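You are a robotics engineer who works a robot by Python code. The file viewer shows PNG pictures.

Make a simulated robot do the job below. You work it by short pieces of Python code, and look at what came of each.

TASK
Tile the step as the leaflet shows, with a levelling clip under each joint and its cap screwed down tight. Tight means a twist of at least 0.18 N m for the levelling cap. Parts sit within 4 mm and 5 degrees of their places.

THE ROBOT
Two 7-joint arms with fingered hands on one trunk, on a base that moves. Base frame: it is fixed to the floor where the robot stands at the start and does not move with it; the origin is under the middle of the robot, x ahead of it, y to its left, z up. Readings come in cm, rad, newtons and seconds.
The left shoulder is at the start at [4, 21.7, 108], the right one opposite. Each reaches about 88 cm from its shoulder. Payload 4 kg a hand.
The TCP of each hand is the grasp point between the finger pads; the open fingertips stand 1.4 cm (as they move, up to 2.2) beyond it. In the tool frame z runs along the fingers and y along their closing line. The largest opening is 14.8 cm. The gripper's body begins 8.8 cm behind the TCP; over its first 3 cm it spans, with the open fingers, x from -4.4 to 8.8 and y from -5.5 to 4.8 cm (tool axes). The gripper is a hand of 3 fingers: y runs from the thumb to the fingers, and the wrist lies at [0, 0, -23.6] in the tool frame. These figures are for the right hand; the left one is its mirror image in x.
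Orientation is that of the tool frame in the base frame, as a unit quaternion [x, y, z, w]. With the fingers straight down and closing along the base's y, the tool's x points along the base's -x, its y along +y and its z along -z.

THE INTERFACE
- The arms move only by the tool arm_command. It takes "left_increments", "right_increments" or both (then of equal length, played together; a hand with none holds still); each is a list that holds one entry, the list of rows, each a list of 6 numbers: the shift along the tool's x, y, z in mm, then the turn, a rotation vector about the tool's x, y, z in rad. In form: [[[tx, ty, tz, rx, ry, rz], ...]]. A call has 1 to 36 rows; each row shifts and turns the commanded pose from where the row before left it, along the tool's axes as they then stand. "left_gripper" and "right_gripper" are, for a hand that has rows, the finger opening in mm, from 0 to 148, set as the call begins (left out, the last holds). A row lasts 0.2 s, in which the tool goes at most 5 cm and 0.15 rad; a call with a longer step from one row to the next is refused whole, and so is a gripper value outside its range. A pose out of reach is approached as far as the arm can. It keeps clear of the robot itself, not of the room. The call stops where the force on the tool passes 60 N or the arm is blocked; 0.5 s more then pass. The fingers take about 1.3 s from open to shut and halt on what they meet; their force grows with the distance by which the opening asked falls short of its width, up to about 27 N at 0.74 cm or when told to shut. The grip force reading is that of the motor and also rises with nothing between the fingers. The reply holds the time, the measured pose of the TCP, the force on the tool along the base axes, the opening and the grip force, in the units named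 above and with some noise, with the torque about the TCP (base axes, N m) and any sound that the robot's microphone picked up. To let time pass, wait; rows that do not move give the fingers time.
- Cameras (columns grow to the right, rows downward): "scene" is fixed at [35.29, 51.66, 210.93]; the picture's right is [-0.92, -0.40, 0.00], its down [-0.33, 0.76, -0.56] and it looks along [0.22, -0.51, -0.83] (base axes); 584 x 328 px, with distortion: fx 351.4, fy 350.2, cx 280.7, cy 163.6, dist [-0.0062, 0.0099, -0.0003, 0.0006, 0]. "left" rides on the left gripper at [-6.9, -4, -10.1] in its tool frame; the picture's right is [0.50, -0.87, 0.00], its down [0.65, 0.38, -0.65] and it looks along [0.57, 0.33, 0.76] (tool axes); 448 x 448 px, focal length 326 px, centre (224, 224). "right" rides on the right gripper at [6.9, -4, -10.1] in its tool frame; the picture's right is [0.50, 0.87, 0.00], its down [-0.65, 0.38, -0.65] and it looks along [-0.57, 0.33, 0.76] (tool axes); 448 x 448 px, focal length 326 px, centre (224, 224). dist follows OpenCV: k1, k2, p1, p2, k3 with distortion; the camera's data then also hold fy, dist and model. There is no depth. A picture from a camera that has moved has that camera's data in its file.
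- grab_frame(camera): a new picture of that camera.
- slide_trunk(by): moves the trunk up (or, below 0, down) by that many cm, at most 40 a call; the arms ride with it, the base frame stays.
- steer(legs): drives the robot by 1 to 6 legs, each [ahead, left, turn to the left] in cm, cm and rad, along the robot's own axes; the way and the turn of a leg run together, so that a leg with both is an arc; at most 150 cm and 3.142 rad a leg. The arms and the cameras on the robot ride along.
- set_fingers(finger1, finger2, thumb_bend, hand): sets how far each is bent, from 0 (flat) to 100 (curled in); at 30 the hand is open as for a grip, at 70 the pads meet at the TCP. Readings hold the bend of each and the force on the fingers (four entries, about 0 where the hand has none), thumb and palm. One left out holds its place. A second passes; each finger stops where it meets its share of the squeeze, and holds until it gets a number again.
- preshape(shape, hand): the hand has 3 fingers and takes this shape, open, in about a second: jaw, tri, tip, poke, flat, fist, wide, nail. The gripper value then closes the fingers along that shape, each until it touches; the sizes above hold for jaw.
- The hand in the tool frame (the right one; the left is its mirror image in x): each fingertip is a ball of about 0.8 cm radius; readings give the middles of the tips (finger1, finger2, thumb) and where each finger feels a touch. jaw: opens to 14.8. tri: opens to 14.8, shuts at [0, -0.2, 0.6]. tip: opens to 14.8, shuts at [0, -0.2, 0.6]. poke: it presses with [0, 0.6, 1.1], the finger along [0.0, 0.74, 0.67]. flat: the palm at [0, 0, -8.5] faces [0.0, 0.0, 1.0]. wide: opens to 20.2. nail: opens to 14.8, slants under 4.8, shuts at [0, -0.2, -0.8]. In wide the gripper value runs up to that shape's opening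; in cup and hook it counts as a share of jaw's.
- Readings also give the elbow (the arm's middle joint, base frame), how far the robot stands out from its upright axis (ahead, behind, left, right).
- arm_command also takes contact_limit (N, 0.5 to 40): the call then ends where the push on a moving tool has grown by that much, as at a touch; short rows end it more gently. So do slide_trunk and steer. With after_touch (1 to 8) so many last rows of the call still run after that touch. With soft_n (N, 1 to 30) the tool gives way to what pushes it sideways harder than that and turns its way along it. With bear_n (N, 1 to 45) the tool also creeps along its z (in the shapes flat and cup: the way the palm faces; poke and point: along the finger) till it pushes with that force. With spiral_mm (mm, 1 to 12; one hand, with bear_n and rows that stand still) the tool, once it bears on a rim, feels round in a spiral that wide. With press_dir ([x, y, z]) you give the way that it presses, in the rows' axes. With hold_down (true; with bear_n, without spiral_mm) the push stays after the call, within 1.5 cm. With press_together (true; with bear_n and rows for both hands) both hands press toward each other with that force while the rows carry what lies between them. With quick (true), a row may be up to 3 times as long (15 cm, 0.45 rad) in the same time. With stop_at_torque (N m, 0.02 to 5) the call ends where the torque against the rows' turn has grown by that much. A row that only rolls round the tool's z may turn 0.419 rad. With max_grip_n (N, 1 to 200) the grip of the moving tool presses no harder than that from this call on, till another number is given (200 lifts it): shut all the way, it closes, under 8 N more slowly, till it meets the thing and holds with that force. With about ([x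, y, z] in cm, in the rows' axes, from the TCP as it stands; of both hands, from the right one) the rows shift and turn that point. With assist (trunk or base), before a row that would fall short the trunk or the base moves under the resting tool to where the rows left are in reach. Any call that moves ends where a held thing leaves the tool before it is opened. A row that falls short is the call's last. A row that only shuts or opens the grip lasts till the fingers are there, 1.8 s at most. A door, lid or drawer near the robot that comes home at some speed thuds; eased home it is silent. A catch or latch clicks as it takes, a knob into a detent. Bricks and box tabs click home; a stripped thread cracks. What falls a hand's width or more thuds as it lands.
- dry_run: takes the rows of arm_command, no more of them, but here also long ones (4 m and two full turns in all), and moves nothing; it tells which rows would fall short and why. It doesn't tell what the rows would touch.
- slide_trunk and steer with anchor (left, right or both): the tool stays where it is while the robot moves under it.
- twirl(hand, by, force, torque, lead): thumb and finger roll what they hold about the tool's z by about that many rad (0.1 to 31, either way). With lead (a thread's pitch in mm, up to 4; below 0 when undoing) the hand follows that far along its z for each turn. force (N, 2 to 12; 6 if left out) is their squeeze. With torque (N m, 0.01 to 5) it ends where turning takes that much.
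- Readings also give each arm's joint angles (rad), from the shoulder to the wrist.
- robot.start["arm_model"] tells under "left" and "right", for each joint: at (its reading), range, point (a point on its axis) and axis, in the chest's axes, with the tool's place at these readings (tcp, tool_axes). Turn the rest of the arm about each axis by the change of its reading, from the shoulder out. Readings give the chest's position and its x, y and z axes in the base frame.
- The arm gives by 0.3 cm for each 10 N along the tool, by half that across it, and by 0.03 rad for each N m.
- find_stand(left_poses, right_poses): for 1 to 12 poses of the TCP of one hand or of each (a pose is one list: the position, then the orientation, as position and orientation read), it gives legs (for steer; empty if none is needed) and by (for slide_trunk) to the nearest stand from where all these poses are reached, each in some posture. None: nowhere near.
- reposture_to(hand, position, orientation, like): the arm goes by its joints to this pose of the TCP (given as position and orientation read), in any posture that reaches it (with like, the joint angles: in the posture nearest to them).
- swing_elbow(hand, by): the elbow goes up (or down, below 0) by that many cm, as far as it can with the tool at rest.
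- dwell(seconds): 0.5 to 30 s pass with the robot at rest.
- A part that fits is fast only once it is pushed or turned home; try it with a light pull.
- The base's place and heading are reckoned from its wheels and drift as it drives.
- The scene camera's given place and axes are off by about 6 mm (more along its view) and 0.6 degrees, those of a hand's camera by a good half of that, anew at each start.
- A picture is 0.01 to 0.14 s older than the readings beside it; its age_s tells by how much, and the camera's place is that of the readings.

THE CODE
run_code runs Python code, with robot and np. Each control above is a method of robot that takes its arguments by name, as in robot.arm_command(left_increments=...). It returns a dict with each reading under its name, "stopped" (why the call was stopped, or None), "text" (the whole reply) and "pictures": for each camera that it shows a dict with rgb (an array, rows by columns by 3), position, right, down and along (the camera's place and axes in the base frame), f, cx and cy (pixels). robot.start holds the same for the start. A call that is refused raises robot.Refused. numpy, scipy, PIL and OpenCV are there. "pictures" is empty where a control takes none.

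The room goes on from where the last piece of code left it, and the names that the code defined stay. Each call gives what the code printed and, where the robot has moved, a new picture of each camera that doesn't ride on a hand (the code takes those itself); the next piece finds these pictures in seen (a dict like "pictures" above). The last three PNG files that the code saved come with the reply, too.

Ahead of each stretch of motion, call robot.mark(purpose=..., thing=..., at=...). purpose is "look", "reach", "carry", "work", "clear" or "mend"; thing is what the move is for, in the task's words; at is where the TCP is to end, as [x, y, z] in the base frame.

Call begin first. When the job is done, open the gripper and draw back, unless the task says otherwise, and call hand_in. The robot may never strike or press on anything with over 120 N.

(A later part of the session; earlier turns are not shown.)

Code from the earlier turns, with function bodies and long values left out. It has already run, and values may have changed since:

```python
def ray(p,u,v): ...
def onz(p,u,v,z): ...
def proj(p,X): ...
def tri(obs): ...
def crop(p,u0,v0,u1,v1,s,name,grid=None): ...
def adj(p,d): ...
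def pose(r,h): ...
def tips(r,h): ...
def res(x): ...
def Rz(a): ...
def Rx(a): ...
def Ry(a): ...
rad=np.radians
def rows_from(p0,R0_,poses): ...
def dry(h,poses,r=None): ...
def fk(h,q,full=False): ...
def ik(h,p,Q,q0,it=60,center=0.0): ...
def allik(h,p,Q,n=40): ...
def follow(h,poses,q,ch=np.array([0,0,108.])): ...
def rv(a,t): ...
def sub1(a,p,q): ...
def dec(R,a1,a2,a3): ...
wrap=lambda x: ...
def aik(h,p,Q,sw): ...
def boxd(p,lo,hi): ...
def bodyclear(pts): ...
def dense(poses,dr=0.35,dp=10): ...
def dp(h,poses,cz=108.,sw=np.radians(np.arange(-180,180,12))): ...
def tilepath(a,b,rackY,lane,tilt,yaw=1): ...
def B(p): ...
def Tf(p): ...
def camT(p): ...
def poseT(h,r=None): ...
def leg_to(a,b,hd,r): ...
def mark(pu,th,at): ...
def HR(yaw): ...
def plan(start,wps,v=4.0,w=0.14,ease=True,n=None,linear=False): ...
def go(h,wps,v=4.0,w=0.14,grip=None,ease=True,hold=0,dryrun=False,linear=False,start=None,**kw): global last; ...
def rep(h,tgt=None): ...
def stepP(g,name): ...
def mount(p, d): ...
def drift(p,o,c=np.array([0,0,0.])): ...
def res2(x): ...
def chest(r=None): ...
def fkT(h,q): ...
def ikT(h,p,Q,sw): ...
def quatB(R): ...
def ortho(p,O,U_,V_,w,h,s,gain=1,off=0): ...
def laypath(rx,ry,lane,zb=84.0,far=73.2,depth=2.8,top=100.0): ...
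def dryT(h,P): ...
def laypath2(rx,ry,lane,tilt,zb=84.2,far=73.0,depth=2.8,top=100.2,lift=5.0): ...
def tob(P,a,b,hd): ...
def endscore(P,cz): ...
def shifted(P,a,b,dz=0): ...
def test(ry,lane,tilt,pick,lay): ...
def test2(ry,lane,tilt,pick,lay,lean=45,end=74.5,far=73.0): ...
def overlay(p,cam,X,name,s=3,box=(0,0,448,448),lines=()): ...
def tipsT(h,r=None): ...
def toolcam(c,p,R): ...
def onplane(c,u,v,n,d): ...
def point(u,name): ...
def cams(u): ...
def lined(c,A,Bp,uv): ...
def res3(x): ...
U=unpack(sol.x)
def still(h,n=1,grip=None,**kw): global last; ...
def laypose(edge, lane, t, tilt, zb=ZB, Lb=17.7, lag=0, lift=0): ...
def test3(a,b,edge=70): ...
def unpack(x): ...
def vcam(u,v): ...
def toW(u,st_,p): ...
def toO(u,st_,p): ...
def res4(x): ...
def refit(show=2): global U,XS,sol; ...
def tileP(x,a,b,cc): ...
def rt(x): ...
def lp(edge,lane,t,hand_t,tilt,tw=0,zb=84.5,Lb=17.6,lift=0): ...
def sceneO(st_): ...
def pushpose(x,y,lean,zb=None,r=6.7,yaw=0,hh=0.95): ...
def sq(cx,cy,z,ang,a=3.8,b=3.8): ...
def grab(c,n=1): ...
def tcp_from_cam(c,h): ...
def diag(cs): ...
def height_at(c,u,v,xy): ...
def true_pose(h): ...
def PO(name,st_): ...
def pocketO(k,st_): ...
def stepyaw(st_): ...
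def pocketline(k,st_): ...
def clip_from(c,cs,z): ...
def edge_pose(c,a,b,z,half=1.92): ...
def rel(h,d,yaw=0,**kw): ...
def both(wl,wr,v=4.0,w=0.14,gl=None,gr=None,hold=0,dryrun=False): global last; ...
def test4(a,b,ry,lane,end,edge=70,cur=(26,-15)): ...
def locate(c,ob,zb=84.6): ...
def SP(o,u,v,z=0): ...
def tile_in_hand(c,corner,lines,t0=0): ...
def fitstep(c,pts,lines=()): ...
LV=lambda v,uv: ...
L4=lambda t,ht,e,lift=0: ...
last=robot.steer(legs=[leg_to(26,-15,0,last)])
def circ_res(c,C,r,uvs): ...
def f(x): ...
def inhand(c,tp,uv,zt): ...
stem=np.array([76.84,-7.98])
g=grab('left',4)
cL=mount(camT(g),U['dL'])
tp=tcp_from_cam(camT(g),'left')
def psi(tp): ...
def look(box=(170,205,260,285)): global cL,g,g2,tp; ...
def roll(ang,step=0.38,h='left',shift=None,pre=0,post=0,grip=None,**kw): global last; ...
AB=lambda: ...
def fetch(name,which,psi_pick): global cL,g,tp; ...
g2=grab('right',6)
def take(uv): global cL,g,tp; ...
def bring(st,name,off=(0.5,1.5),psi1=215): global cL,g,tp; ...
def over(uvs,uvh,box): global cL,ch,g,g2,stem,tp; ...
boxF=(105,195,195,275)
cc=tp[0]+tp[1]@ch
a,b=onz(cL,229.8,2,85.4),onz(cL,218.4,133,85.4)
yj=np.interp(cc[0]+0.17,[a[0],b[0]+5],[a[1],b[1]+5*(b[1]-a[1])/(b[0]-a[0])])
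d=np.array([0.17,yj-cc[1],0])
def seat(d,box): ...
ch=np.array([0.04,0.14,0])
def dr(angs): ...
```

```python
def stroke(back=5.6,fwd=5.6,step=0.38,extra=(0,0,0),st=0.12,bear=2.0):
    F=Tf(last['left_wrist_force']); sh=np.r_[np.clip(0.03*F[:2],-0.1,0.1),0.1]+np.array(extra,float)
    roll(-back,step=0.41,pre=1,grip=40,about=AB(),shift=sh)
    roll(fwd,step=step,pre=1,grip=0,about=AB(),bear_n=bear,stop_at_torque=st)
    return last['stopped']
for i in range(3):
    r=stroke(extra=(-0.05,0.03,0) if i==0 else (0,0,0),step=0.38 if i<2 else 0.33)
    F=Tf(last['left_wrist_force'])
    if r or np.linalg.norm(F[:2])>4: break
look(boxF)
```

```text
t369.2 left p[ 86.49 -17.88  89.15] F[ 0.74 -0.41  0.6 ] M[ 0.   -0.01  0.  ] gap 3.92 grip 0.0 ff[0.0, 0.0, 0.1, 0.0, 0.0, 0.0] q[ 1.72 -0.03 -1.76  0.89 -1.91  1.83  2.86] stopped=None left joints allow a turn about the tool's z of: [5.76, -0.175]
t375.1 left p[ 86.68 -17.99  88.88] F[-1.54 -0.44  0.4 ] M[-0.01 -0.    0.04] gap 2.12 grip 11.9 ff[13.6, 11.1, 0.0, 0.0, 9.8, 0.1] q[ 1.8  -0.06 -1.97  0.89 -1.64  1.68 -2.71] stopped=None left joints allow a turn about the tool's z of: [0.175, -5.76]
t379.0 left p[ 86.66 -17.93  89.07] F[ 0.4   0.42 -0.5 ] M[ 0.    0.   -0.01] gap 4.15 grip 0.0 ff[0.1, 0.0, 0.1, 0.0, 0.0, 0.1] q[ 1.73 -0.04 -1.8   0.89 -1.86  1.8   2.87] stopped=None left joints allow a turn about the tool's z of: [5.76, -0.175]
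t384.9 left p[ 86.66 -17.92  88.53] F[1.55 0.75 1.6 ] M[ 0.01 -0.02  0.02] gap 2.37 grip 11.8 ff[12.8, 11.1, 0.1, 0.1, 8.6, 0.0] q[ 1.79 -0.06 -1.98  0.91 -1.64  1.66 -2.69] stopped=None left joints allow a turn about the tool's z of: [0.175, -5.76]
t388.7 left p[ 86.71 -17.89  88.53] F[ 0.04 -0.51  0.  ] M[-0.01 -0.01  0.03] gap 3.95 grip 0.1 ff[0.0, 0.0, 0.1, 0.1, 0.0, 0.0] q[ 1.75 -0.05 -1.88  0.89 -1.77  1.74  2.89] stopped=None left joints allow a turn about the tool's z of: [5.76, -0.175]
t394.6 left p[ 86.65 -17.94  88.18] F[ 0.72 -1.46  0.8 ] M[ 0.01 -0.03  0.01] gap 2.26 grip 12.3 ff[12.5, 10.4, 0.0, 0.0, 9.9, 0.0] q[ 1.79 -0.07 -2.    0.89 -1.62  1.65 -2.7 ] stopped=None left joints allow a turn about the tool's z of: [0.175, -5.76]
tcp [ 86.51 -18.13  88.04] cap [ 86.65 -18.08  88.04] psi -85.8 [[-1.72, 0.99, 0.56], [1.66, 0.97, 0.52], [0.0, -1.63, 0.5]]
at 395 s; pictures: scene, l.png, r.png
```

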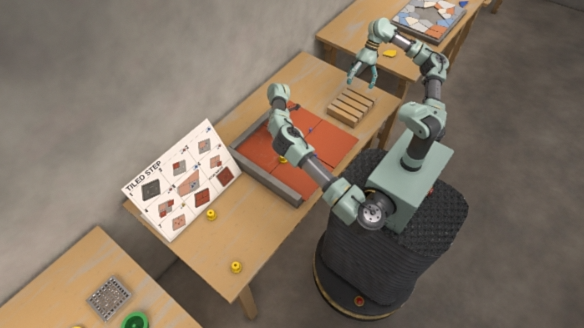

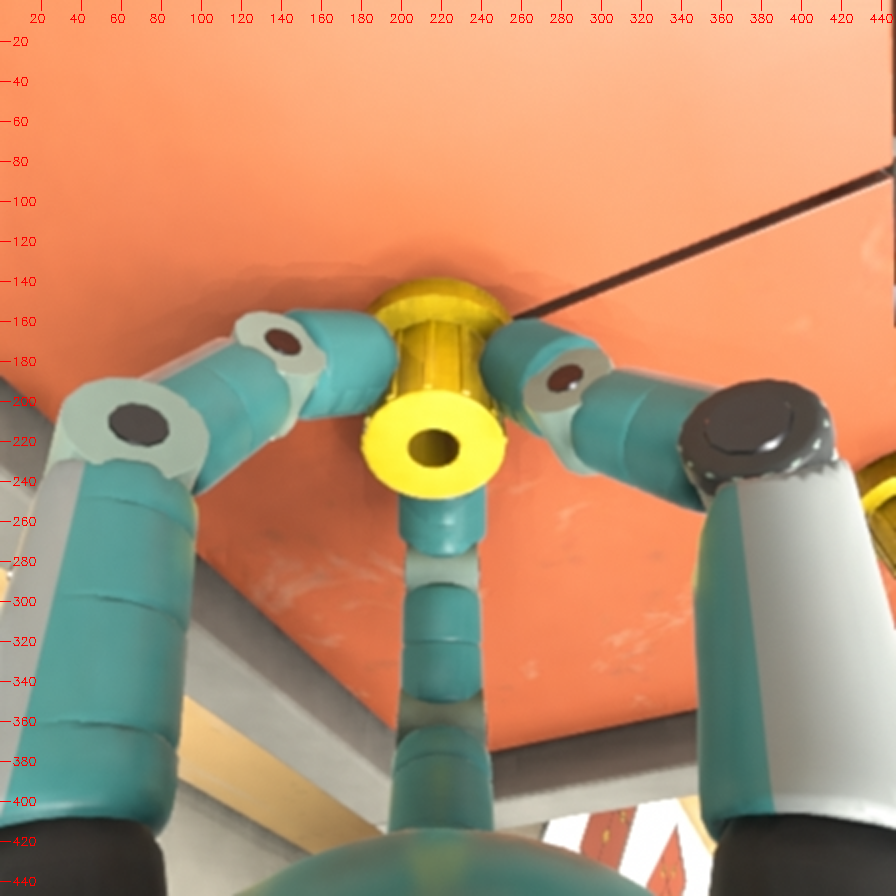

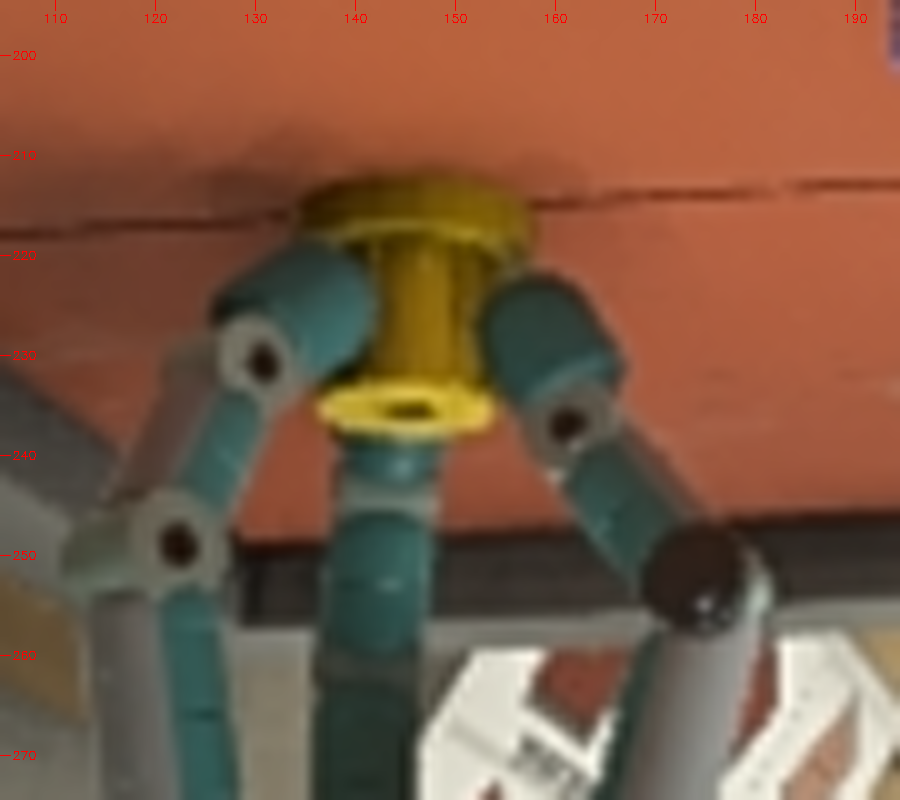

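```python
def finish(box,back=5.6):
    r=stroke(back=back,fwd=back,step=0.17,st=0.1,extra=(0,0,0.1))
    m=Tf(last['left_moment'])[2]; print('torque',m)
    if r and 'torque' in r:
        roll(0.8,step=0.04,about=AB(),stop_at_torque=float(np.clip(0.26-m,0.05,0.18)),max_grip_n=18)
    look(box)
finish(boxF)
```

```text
t398.4 left p[ 86.7  -18.04  88.41] F[0.67 0.19 0.5 ] M[ 0.01 -0.03 -0.03] gap 4.0 grip 0.1 ff[0.0, 0.0, 0.0, 0.0, 0.0, 0.0] q[ 1.76 -0.05 -1.92  0.89 -1.72  1.71  2.89] stopped=None left joints allow a turn about the tool's z of: [5.76, -0.175]
t404.9 left p[ 86.93 -18.15  88.08] F[ 0.11 -1.11  1.  ] M[ 0.02 -0.04  0.1 ] gap 2.36 grip 12.5 ff[12.6, 10.7, 0.1, 0.1, 10.1, 0.1] q[ 1.78 -0.07 -1.99  0.86 -1.63  1.67 -0.45] stopped=stopped in row 22 (left hand): the torque grew by the amount asked; the commanded pose is now the measured one left joints allow a turn about the tool's z of: [2.443, -3.491] stopped in row 22 (left hand): the torque grew by the amount asked; the commanded pose is now the measured one
torque 0.09999999999999999
t407.4 left p[ 86.94 -18.17  88.32] F[-0.13 -2.84  0.  ] M[-0.01 -0.03  0.28] gap 2.34 grip 17.9 ff[19.4, 17.0, 0.0, 0.0, 14.4, 0.0] q[ 1.78 -0.08 -1.99  0.87 -1.63  1.67 -0.65] stopped=stopped in row 7 (left hand): the torque grew by the amount asked; the commanded pose is now the measured one left joints allow a turn about the tool's z of: [2.269, -3.665] stopped in row 7 (left hand): the torque grew by the amount asked; the commanded pose is now the measured one
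tcp [ 86.86 -18.33  87.98] cap [ 86.75 -18.23  87.98] psi 32.0 [[-1.6, 1.06, 0.58], [1.63, 0.87, 0.58], [-0.03, -1.57, 0.51]]
at 407 s; pictures: scene, l.png, r.png
```

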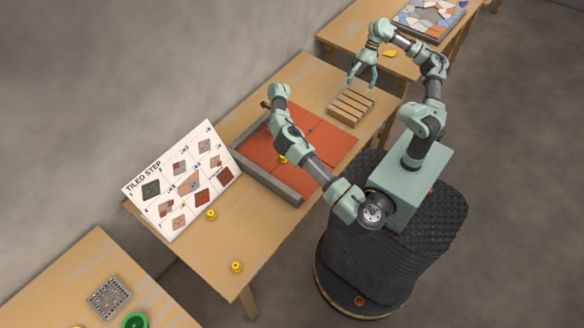

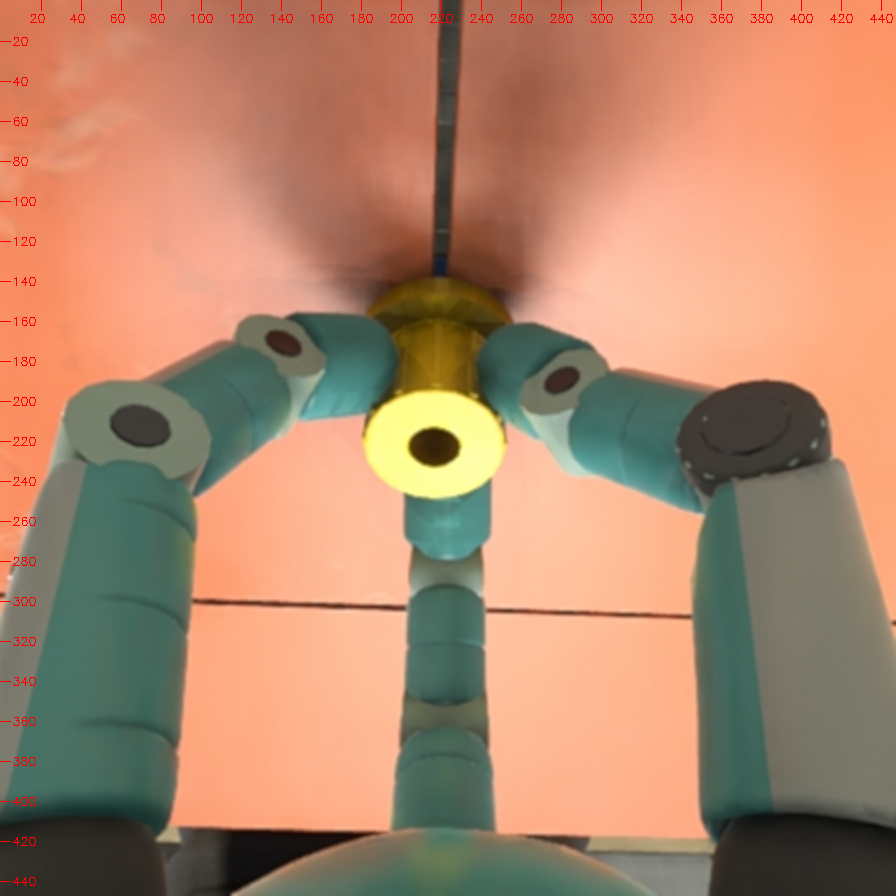

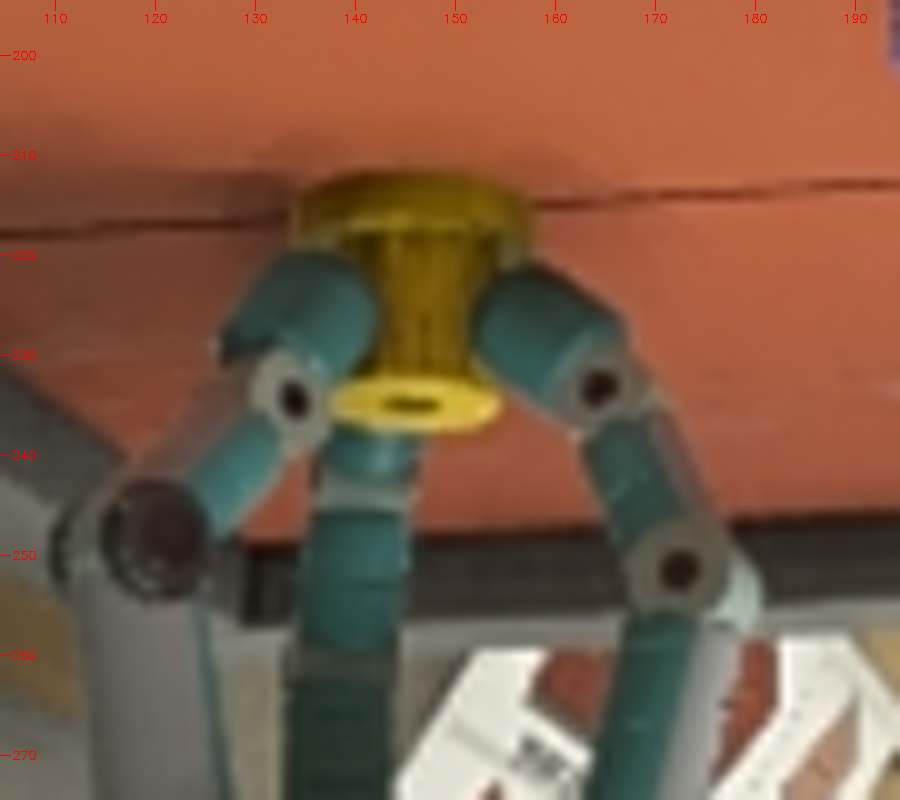

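```python
fetch('D',('second levelling cap','third levelling cap'),120)
g2=grab('right',6); crop(g2,60,110,380,270,4,'r.png',10)
```

```text
t408.7 left p[ 86.88 -18.1   88.15] F[ 0.41 -0.72  0.5 ] M[ 0.    0.   -0.01] gap 5.11 grip 0.1 ff[0.0, 0.0, 0.0, 0.0, 0.1, 0.0] q[ 1.78 -0.07 -1.99  0.87 -1.63  1.67 -0.66] stopped=None left joints allow a turn about the tool's z of: [2.269, -3.665]
[[-2.93, 1.67, 0.57], [3.01, 1.6, 0.62], [-0.03, -3.32, 0.64]] [56.0, 56.0, 56.0]
19 every row is in reach
left fingertips at the last pose, as now bent (base frame): [[67.7, 23.2, 86.7], [69.2, 17.6, 86.7], [73.3, 21.6, 86.7]]
t413.7 left p[61.74 39.12 87.3 ] F[-0.18  0.26 -0.5 ] M[ 0.05  0.01 -0.01] gap 5.13 grip 0.1 ff[0.1, 0.0, 0.1, 0.0, 0.0, 0.0] q[ 2.22  1.57 -2.15  1.81 -2.21  2.01  0.1 ] stopped=None err[-0.02  0.06 -0.  ] [-0.004, 0.002, 0.0] left joints allow a turn about the tool's z of: [2.967, -2.793]
[61.7  38.86 87.23] 120.01130264435798
at 414 s; pictures: scene, a.png, r.png
```

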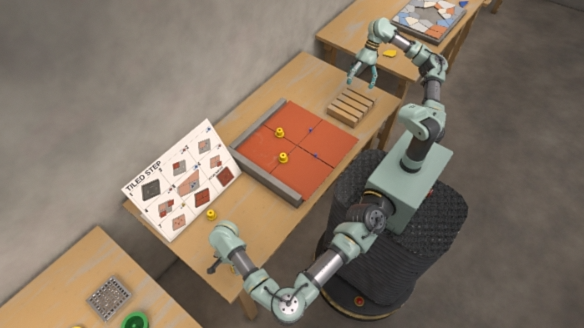

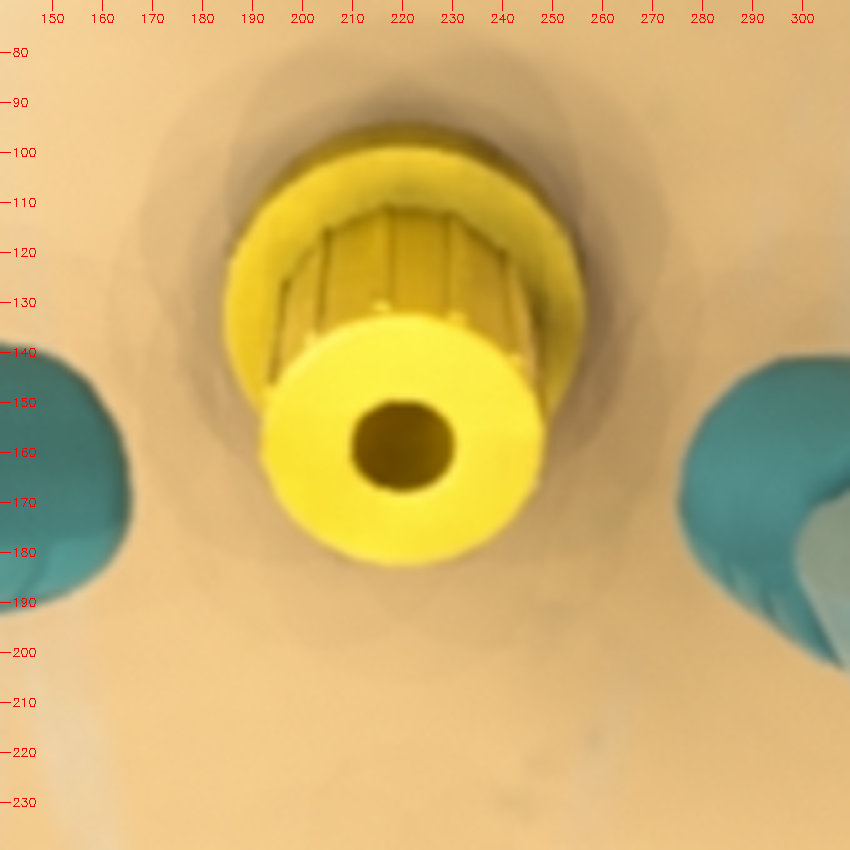

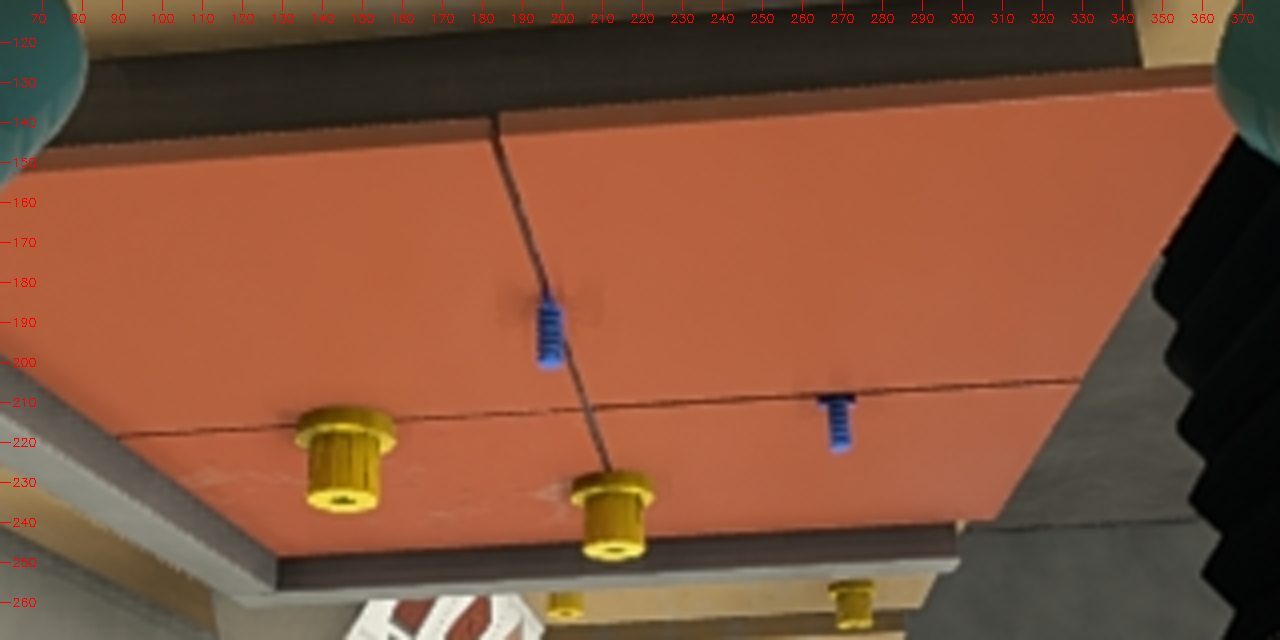

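```python
take((220.2,158.6))
bring((76.6,-28.15),'third levelling cap')
```

```text
cap [61.63 39.05 83.6 ] target [61.73 39.13 83.  ]
t414.8 left p[61.9  39.45 83.13] F[-0.26 -0.18 -0.2 ] M[ 0.03 -0.    0.02] gap 5.13 grip 0.1 ff[0.0, 0.1, 0.0, 0.0, 0.0, 0.0] q[ 2.13  1.57 -2.19  1.81 -2.16  1.82  0.19] stopped=None err[0.17 0.33 0.13] [-0.001, -0.002, -0.001] left joints allow a turn about the tool's z of: [3.142, -2.793]
t416.8 left p[61.88 39.46 83.13] F[-0.22  0.04 -1.1 ] M[-0.03  0.02 -0.03] gap 2.35 grip 12.0 ff[10.6, 10.0, 0.0, 0.0, 9.5, 0.0] q[ 2.13  1.57 -2.19  1.81 -2.16  1.82  0.19] stopped=None left joints allow a turn about the tool's z of: [3.142, -2.793]
[[-1.77, 1.06, 0.44], [1.45, 0.84, 0.5], [0.01, -1.76, 0.44]] [64.0, 66.0, 64.0]
[61.8  39.21 82.95]
20 every row is in reach
left fingertips at the last pose, as now bent (base frame): [[65.8, -48.1, 94.4], [68.9, -46.8, 94.4], [66.6, -44.8, 94.4]]
t422.2 left p[ 77.5  -26.49  94.86] F[-0.55  1.2  -0.9 ] M[-0.   -0.02  0.01] gap 2.29 grip 12.1 ff[10.8, 9.6, 0.0, 0.0, 8.7, 0.0] q[ 1.8  -0.12 -1.58  1.12 -2.01  2.    2.77] stopped=None err[0.4  0.16 0.06] [0.002, 0.005, 0.002] left joints allow a turn about the tool's z of: [5.76, -0.524]
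[ 77.5  -26.48  94.76] -144.81410210439378 [[-1.77, 1.06, 0.44], [1.43, 0.84, 0.62], [0.01, -1.76, 0.44]]
at 422 s; pictures: scene, b.png, l.png, a.png
```

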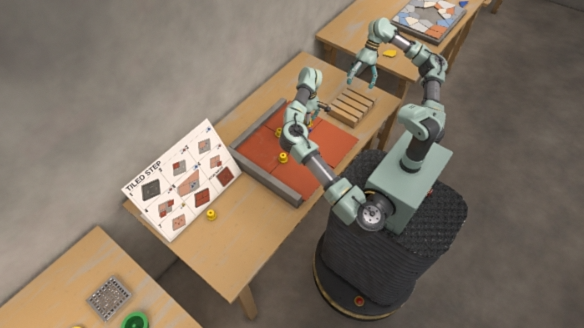

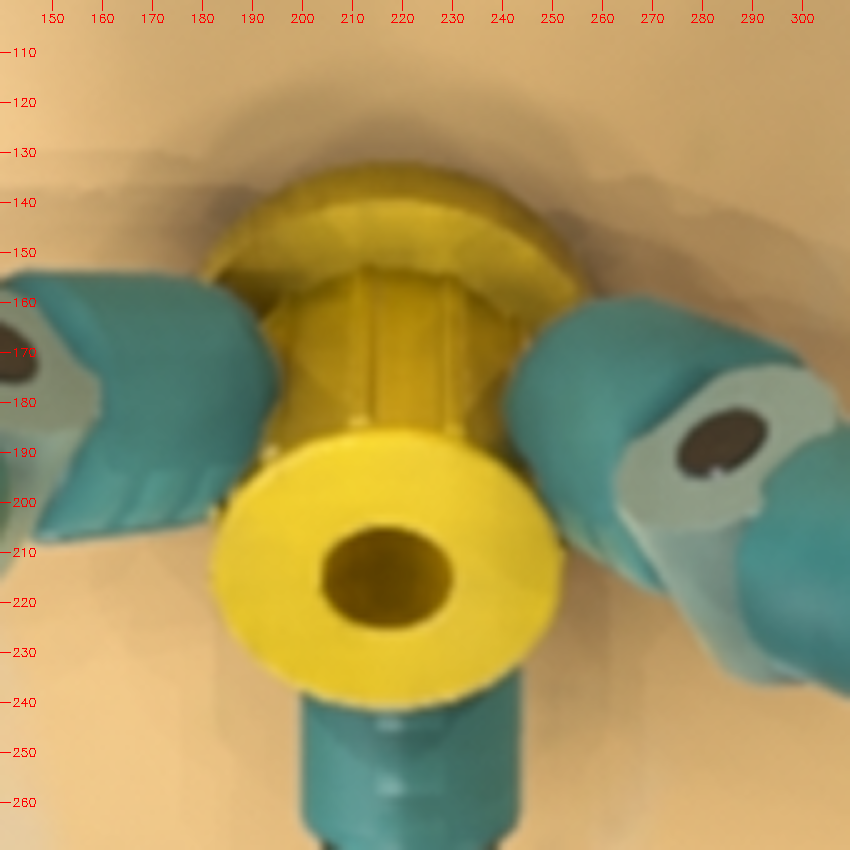

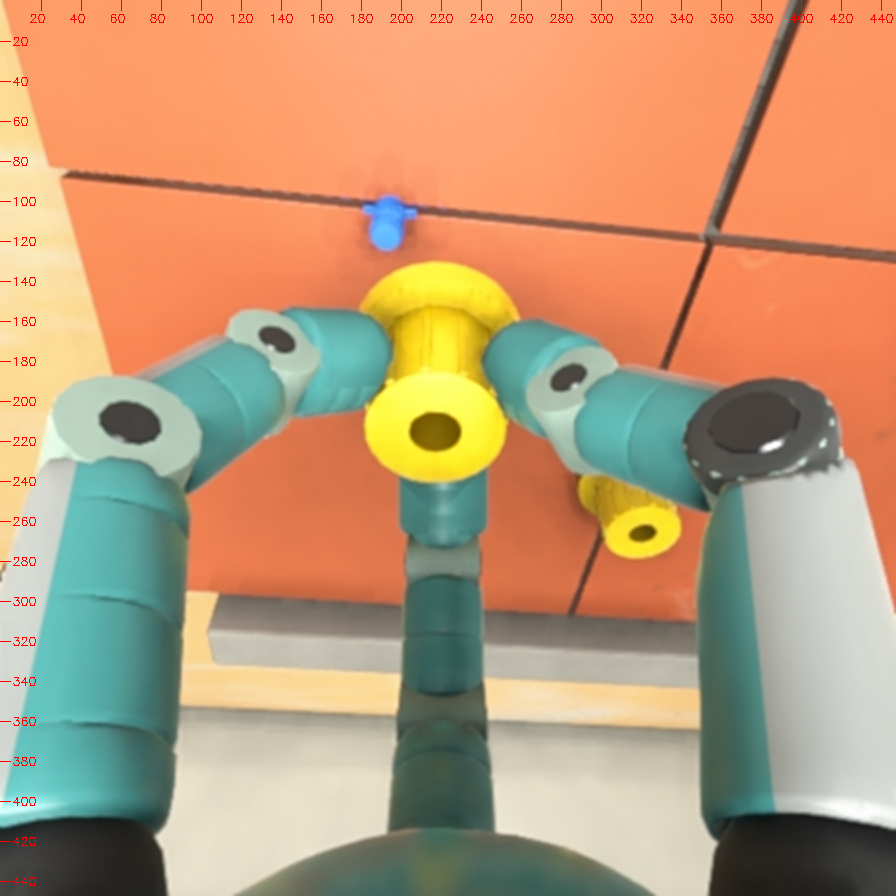

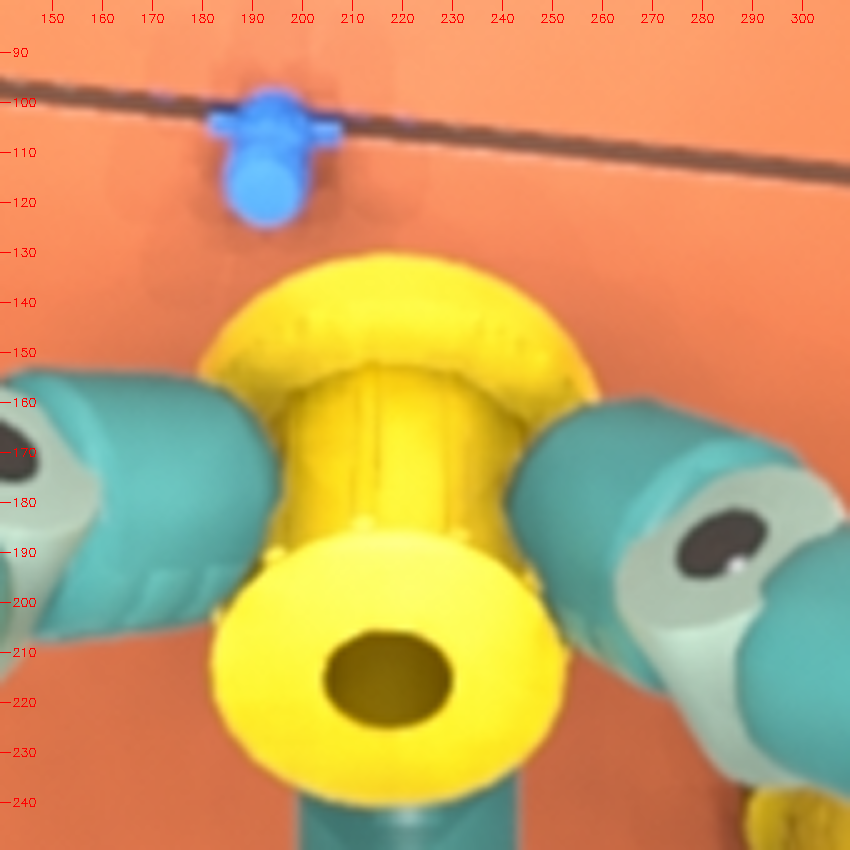

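```python
crop(g,0,50,80,130,10,'a.png',10); crop(g,320,0,448,160,6,'b.png',10)
```

```text
at 422 s; pictures: a.png, b.png
```

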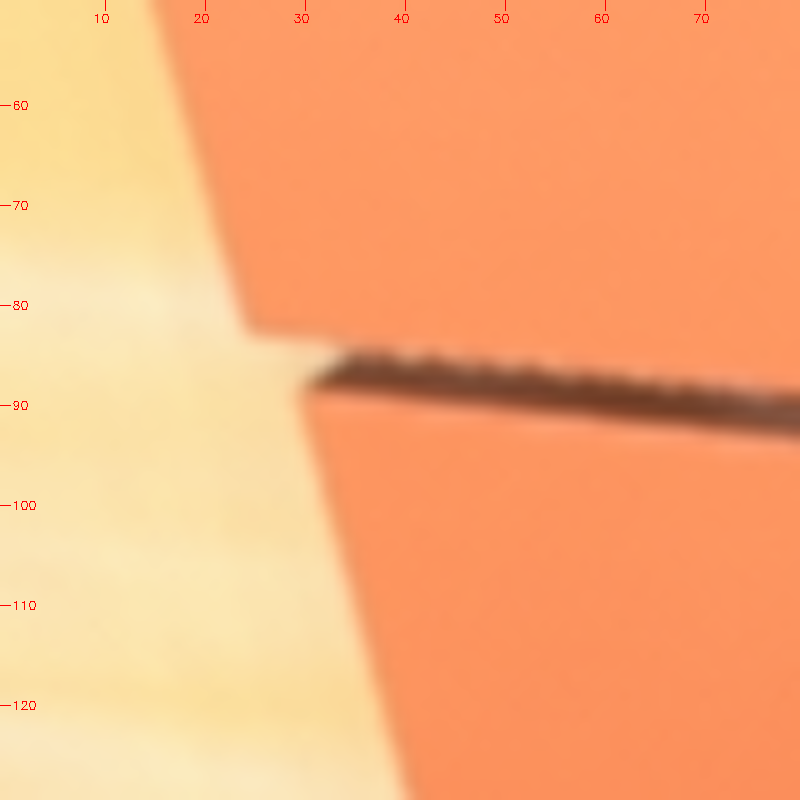

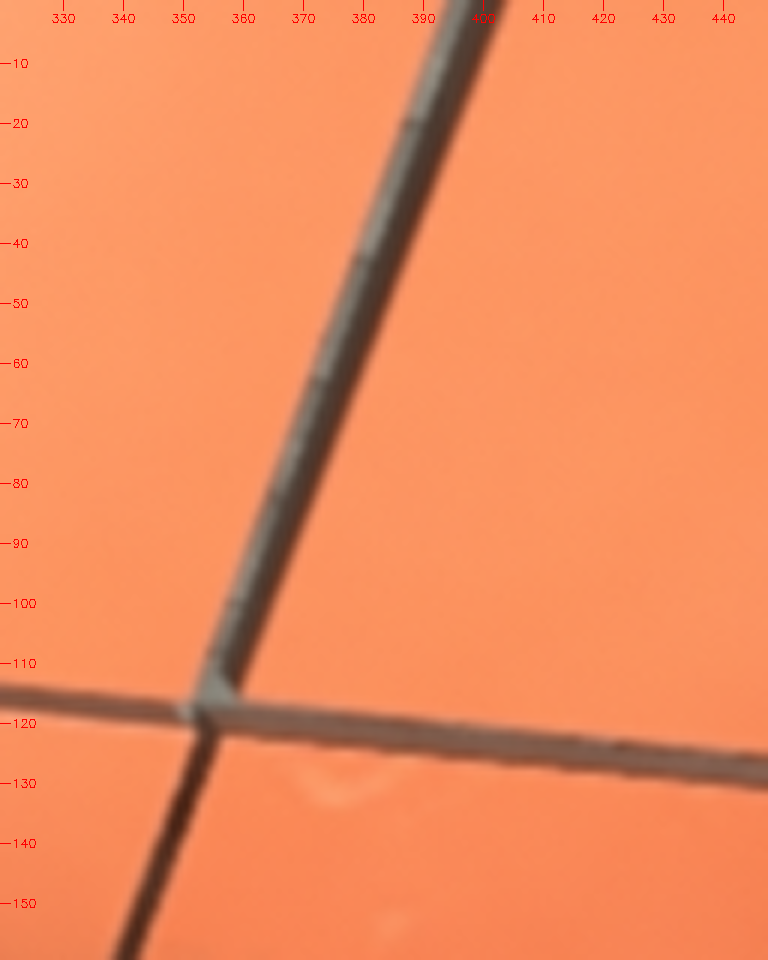

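```python
z=85.4
for nm,uv in dict(t4_fr=(24.3,82.8),t2_nr=(29.6,88.6),t4_fl=(351.2,116.6),t3_fr=(359,116.5),t2_nl=(352.3,121.3),t1_nr=(356.4,122.3),t4_l0=(393.6,0),t3_r0=(404,0),t2_l=(337.5,159.5),t1_r=(342.3,159.5),t2_fl=(283.8,306.5),t1_fr=(287,307),t4_r0=(2,0),t2_r=(55,187)).items(): print(nm,onz(cL,*uv,z)[:2])
```

```text
t4_fr [ 76.53 -38.18]
t2_nr [ 76.84 -37.97]
t4_fl [ 76.67 -18.32]
t3_fr [ 76.62 -17.83]
t2_nl [ 76.96 -18.14]
t1_nr [ 77.   -17.85]
t4_l0 [ 70.54 -18.28]
t3_r0 [ 70.49 -17.75]
t2_l [ 79.71 -18.2 ]
t1_r [ 79.68 -17.87]
t2_fl [ 96.72 -18.25]
t1_fr [ 96.77 -17.9 ]
t4_r0 [ 72.48 -38.12]
t2_r [ 83.86 -38.11]
at 422 s; pictures: none, as the robot has not moved
```

```python
park=true_pose('right')
pa=pushpose(66.4,-40.4,45,hh=1.0,yaw=89.7); pb=pushpose(66.4,-37.9,45,hh=1.0,yaw=89.7)
print(park[0],pa[0],pb[0])
wps=[(pa[0]+[0.8,-2.5,3.5],pa[1]),pa]
go('right',wps+[pb],start=park,dryrun=True)
```

```text
[ 71.44 -55.67  99.71] [ 66.41 -38.44  88.33] [ 66.41 -35.94  88.33]
8 every row is in reach
right fingertips at the last pose, as now bent (base frame): [[47.9, -52.8, 85.6], [55.5, -47.5, 92.8], [59.2, -56.1, 85.6]]
at 422 s; pictures: scene
```

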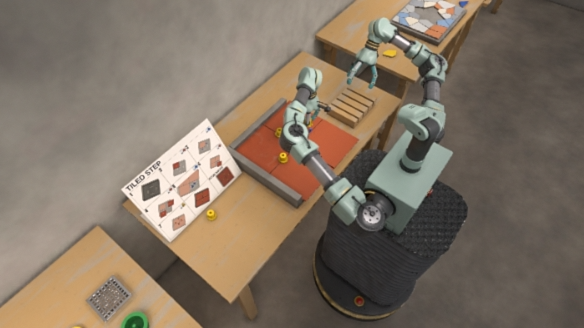

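```python
mark('mend','last tile',pb[0])
go('right',wps,start=park,v=3.5)
print(tipsT('right'))
g2=grab('right',4); cR=mount(camT(g2),U['dR']); crop(g2,0,0,448,448,2,'r.png',20)
g3=grab('left',2); crop(g3,0,0,448,448,2,'l.png',20)
```

```text
t425.1 right p[ 66.28 -38.32  88.46] F[ 0.12 -0.8   0.3 ] M[0.04 0.01 0.02] gap 11.97 grip 0.0 ff[0.1, 0.0, 0.0, 0.0, 0.0, 0.0] q[ 1.23  1.29 -1.27  2.03  2.47 -1.28 -1.68] stopped=None err[-0.13  0.12  0.13] [0.001, 0.001, -0.0] right joints allow a turn about the tool's z of: [5.061, -1.396]
[[ 60.38 -40.23  85.63]
 [ 66.25 -33.16  92.82]
 [ 72.2  -40.37  85.66]]
at 425 s; pictures: scene, r.png, l.png
```

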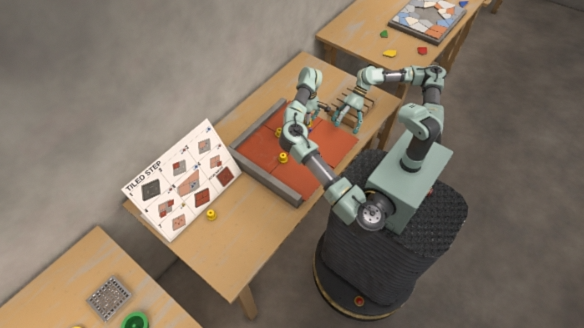

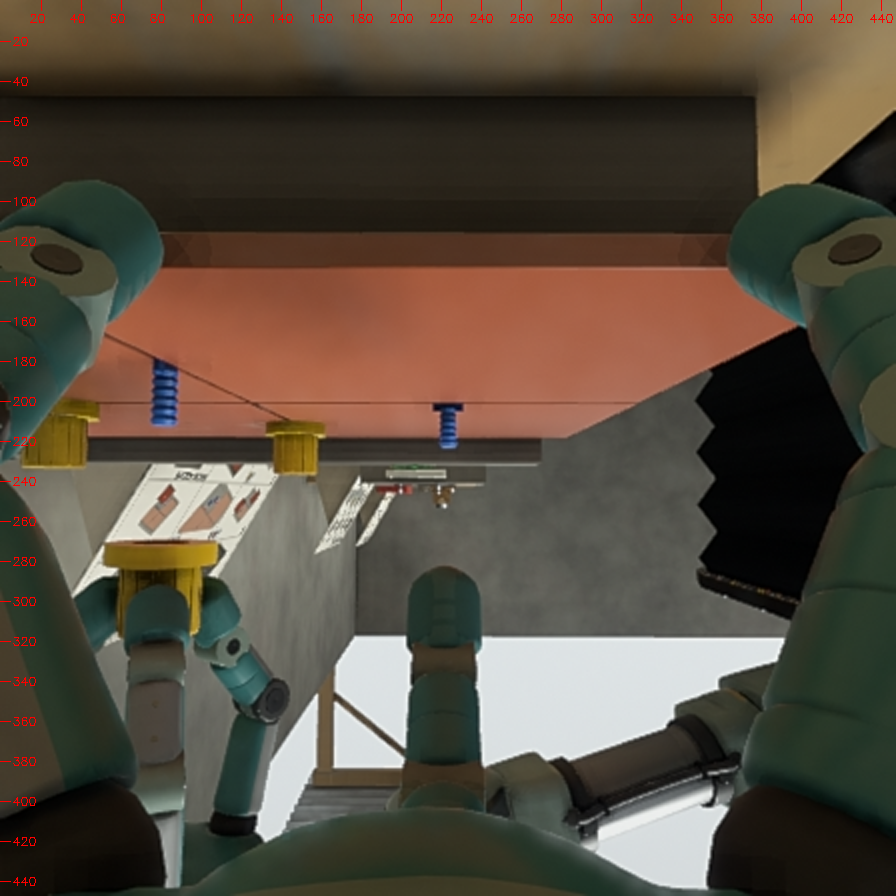

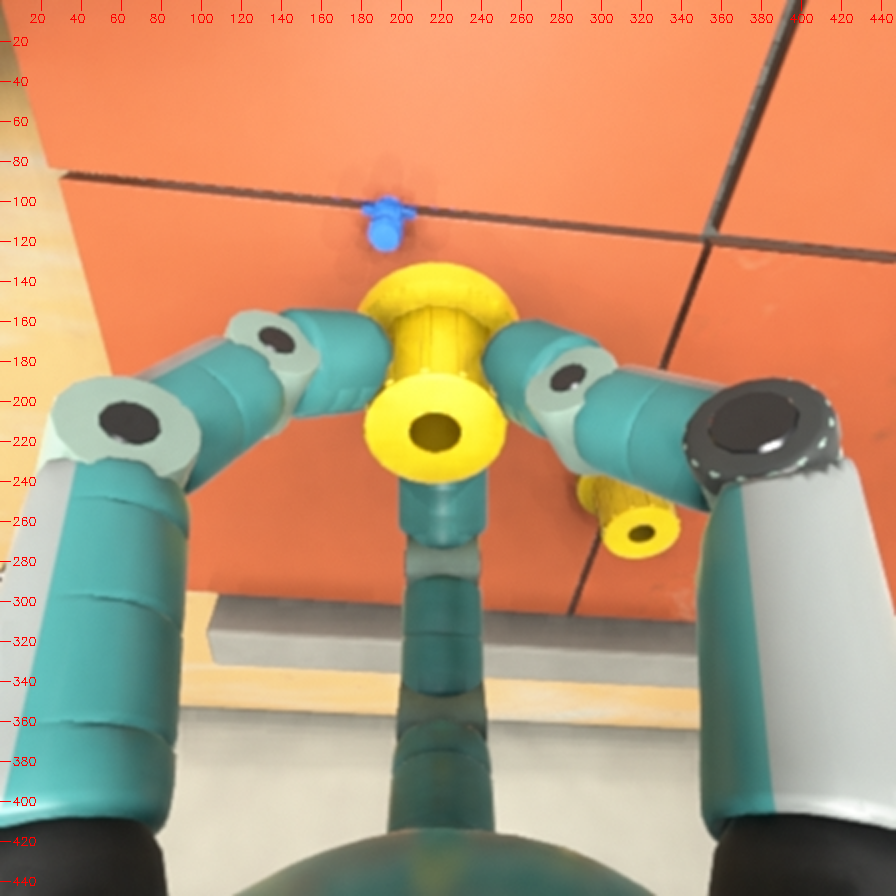

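```python
s=true_pose('right')
go('right',[(s[0]+[0.03,2.3,-0.1],s[1])],start=s,v=0.25,contact_limit=6)
print(tipsT('right'))
g3=grab('left',4); cL3=mount(camT(g3),U['dL']); crop(g3,0,50,80,130,10,'a.png',10); crop(g3,320,0,448,160,6,'b.png',10)
g2=grab('right',4); crop(g2,0,100,448,260,3,'r.png',20)
```

```text
t427.8 right p[ 66.5  -36.56  88.39] F[-0.17 -1.61  0.5 ] M[-0.08 -0.03  0.05] gap 12.08 grip 0.0 ff[1.6, 0.0, 0.1, 0.1, 0.8, 0.1] q[ 1.24  1.25 -1.27  2.06  2.42 -1.26 -1.62] stopped=stopped in row 11 (right hand): the force on the tool changed by as much as was asked; the commanded pose now lies on the row's line, as far along as the tool got err[ 0.13 -0.62  0.09] [-0.003, -0.001, -0.001] right joints allow a turn about the tool's z of: [5.236, -2.443] stopped in row 11 (right hand): the force on the tool changed by as much as was asked; the commanded pose now lies on the row's line, as far along as the tool got
[[ 60.5  -38.47  85.51]
 [ 66.47 -31.36  92.71]
 [ 72.42 -38.63  85.61]]
at 428 s; pictures: scene, a.png, b.png, r.png
```

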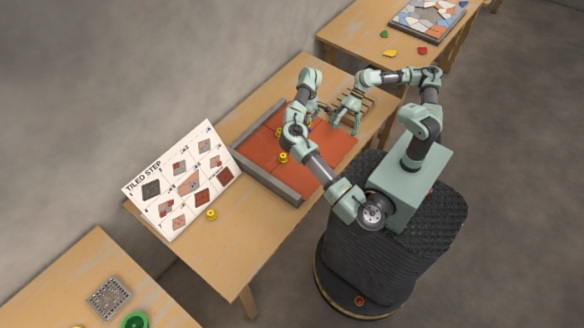

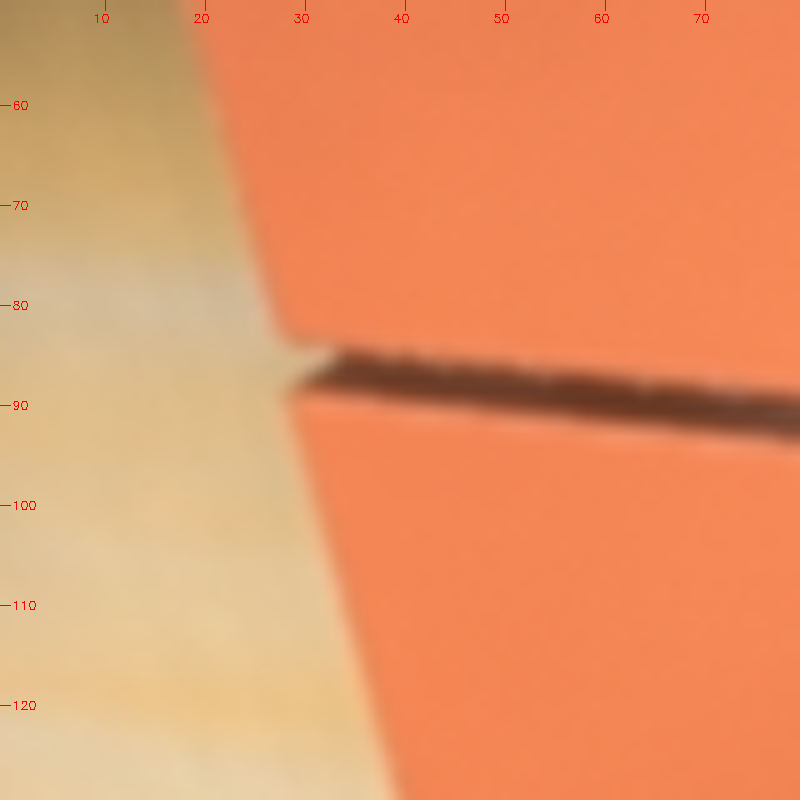

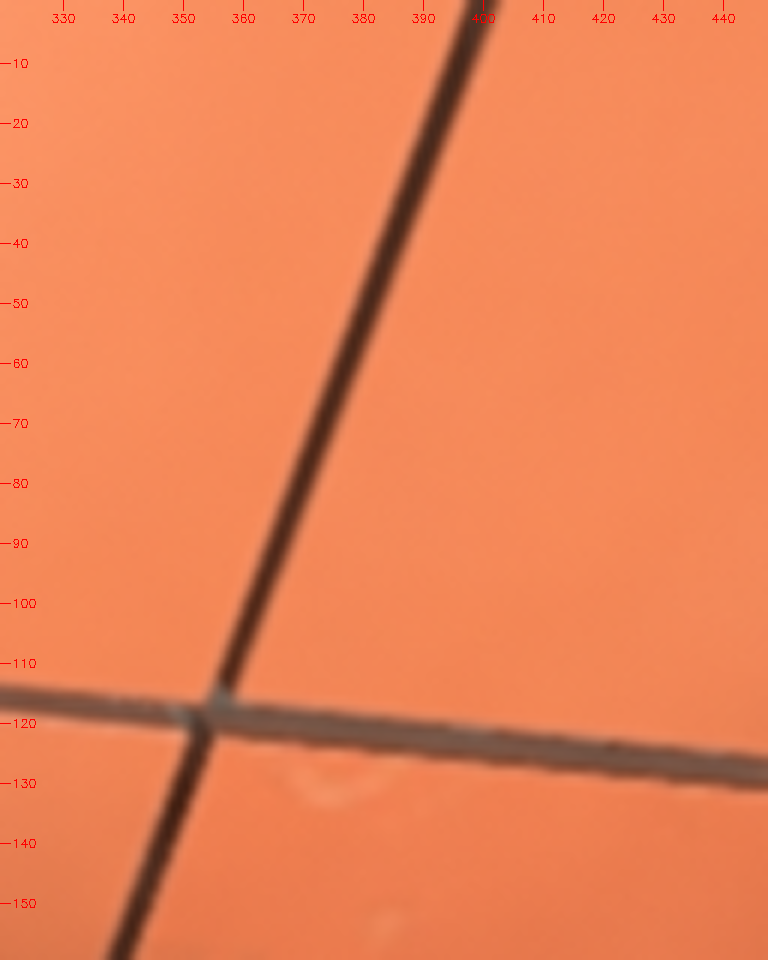

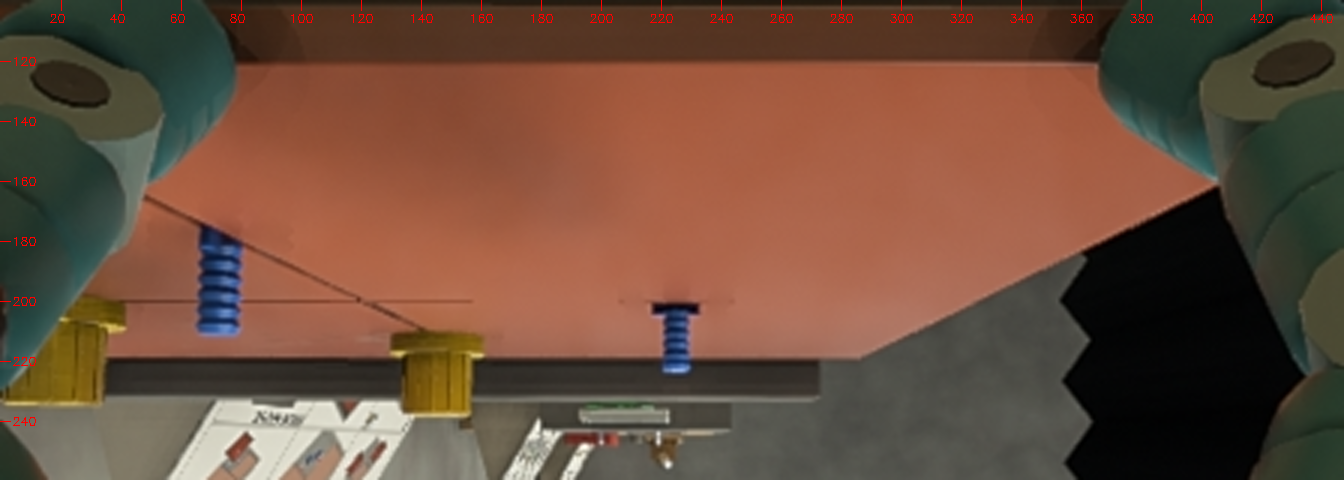

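```python
s=true_pose('right')
mark('clear','last tile',park[0])
go('right',[(s[0]+[0,-2.0,1.5],s[1]),park],start=s,v=3.5)
g=grab('left',4); cL=mount(camT(g),U['dL']); crop(g,140,80,310,250,5,'a.png',10)
tp=tcp_from_cam(camT(g),'left'); print(tp[0],psi(tp))
g2=grab('right',6); crop(g2,60,110,380,270,4,'r.png',10)
```

```text
t430.1 right p[ 71.37 -55.51  99.69] F[-0.51 -0.77 -0.3 ] M[-0.01  0.01  0.01] gap 11.96 grip 0.1 ff[0.0, 0.0, 0.0, 0.0, 0.0, 0.1] q[ 1.61  1.25 -1.24  1.49  2.85 -2.2  -1.37] stopped=None err[-0.07  0.15 -0.02] [0.008, 0.0, -0.0] right joints allow a turn about the tool's z of: [4.538, -1.745]
[ 77.47 -26.47  94.78] -144.8035111122501
at 430 s; pictures: scene, a.png, r.png
```

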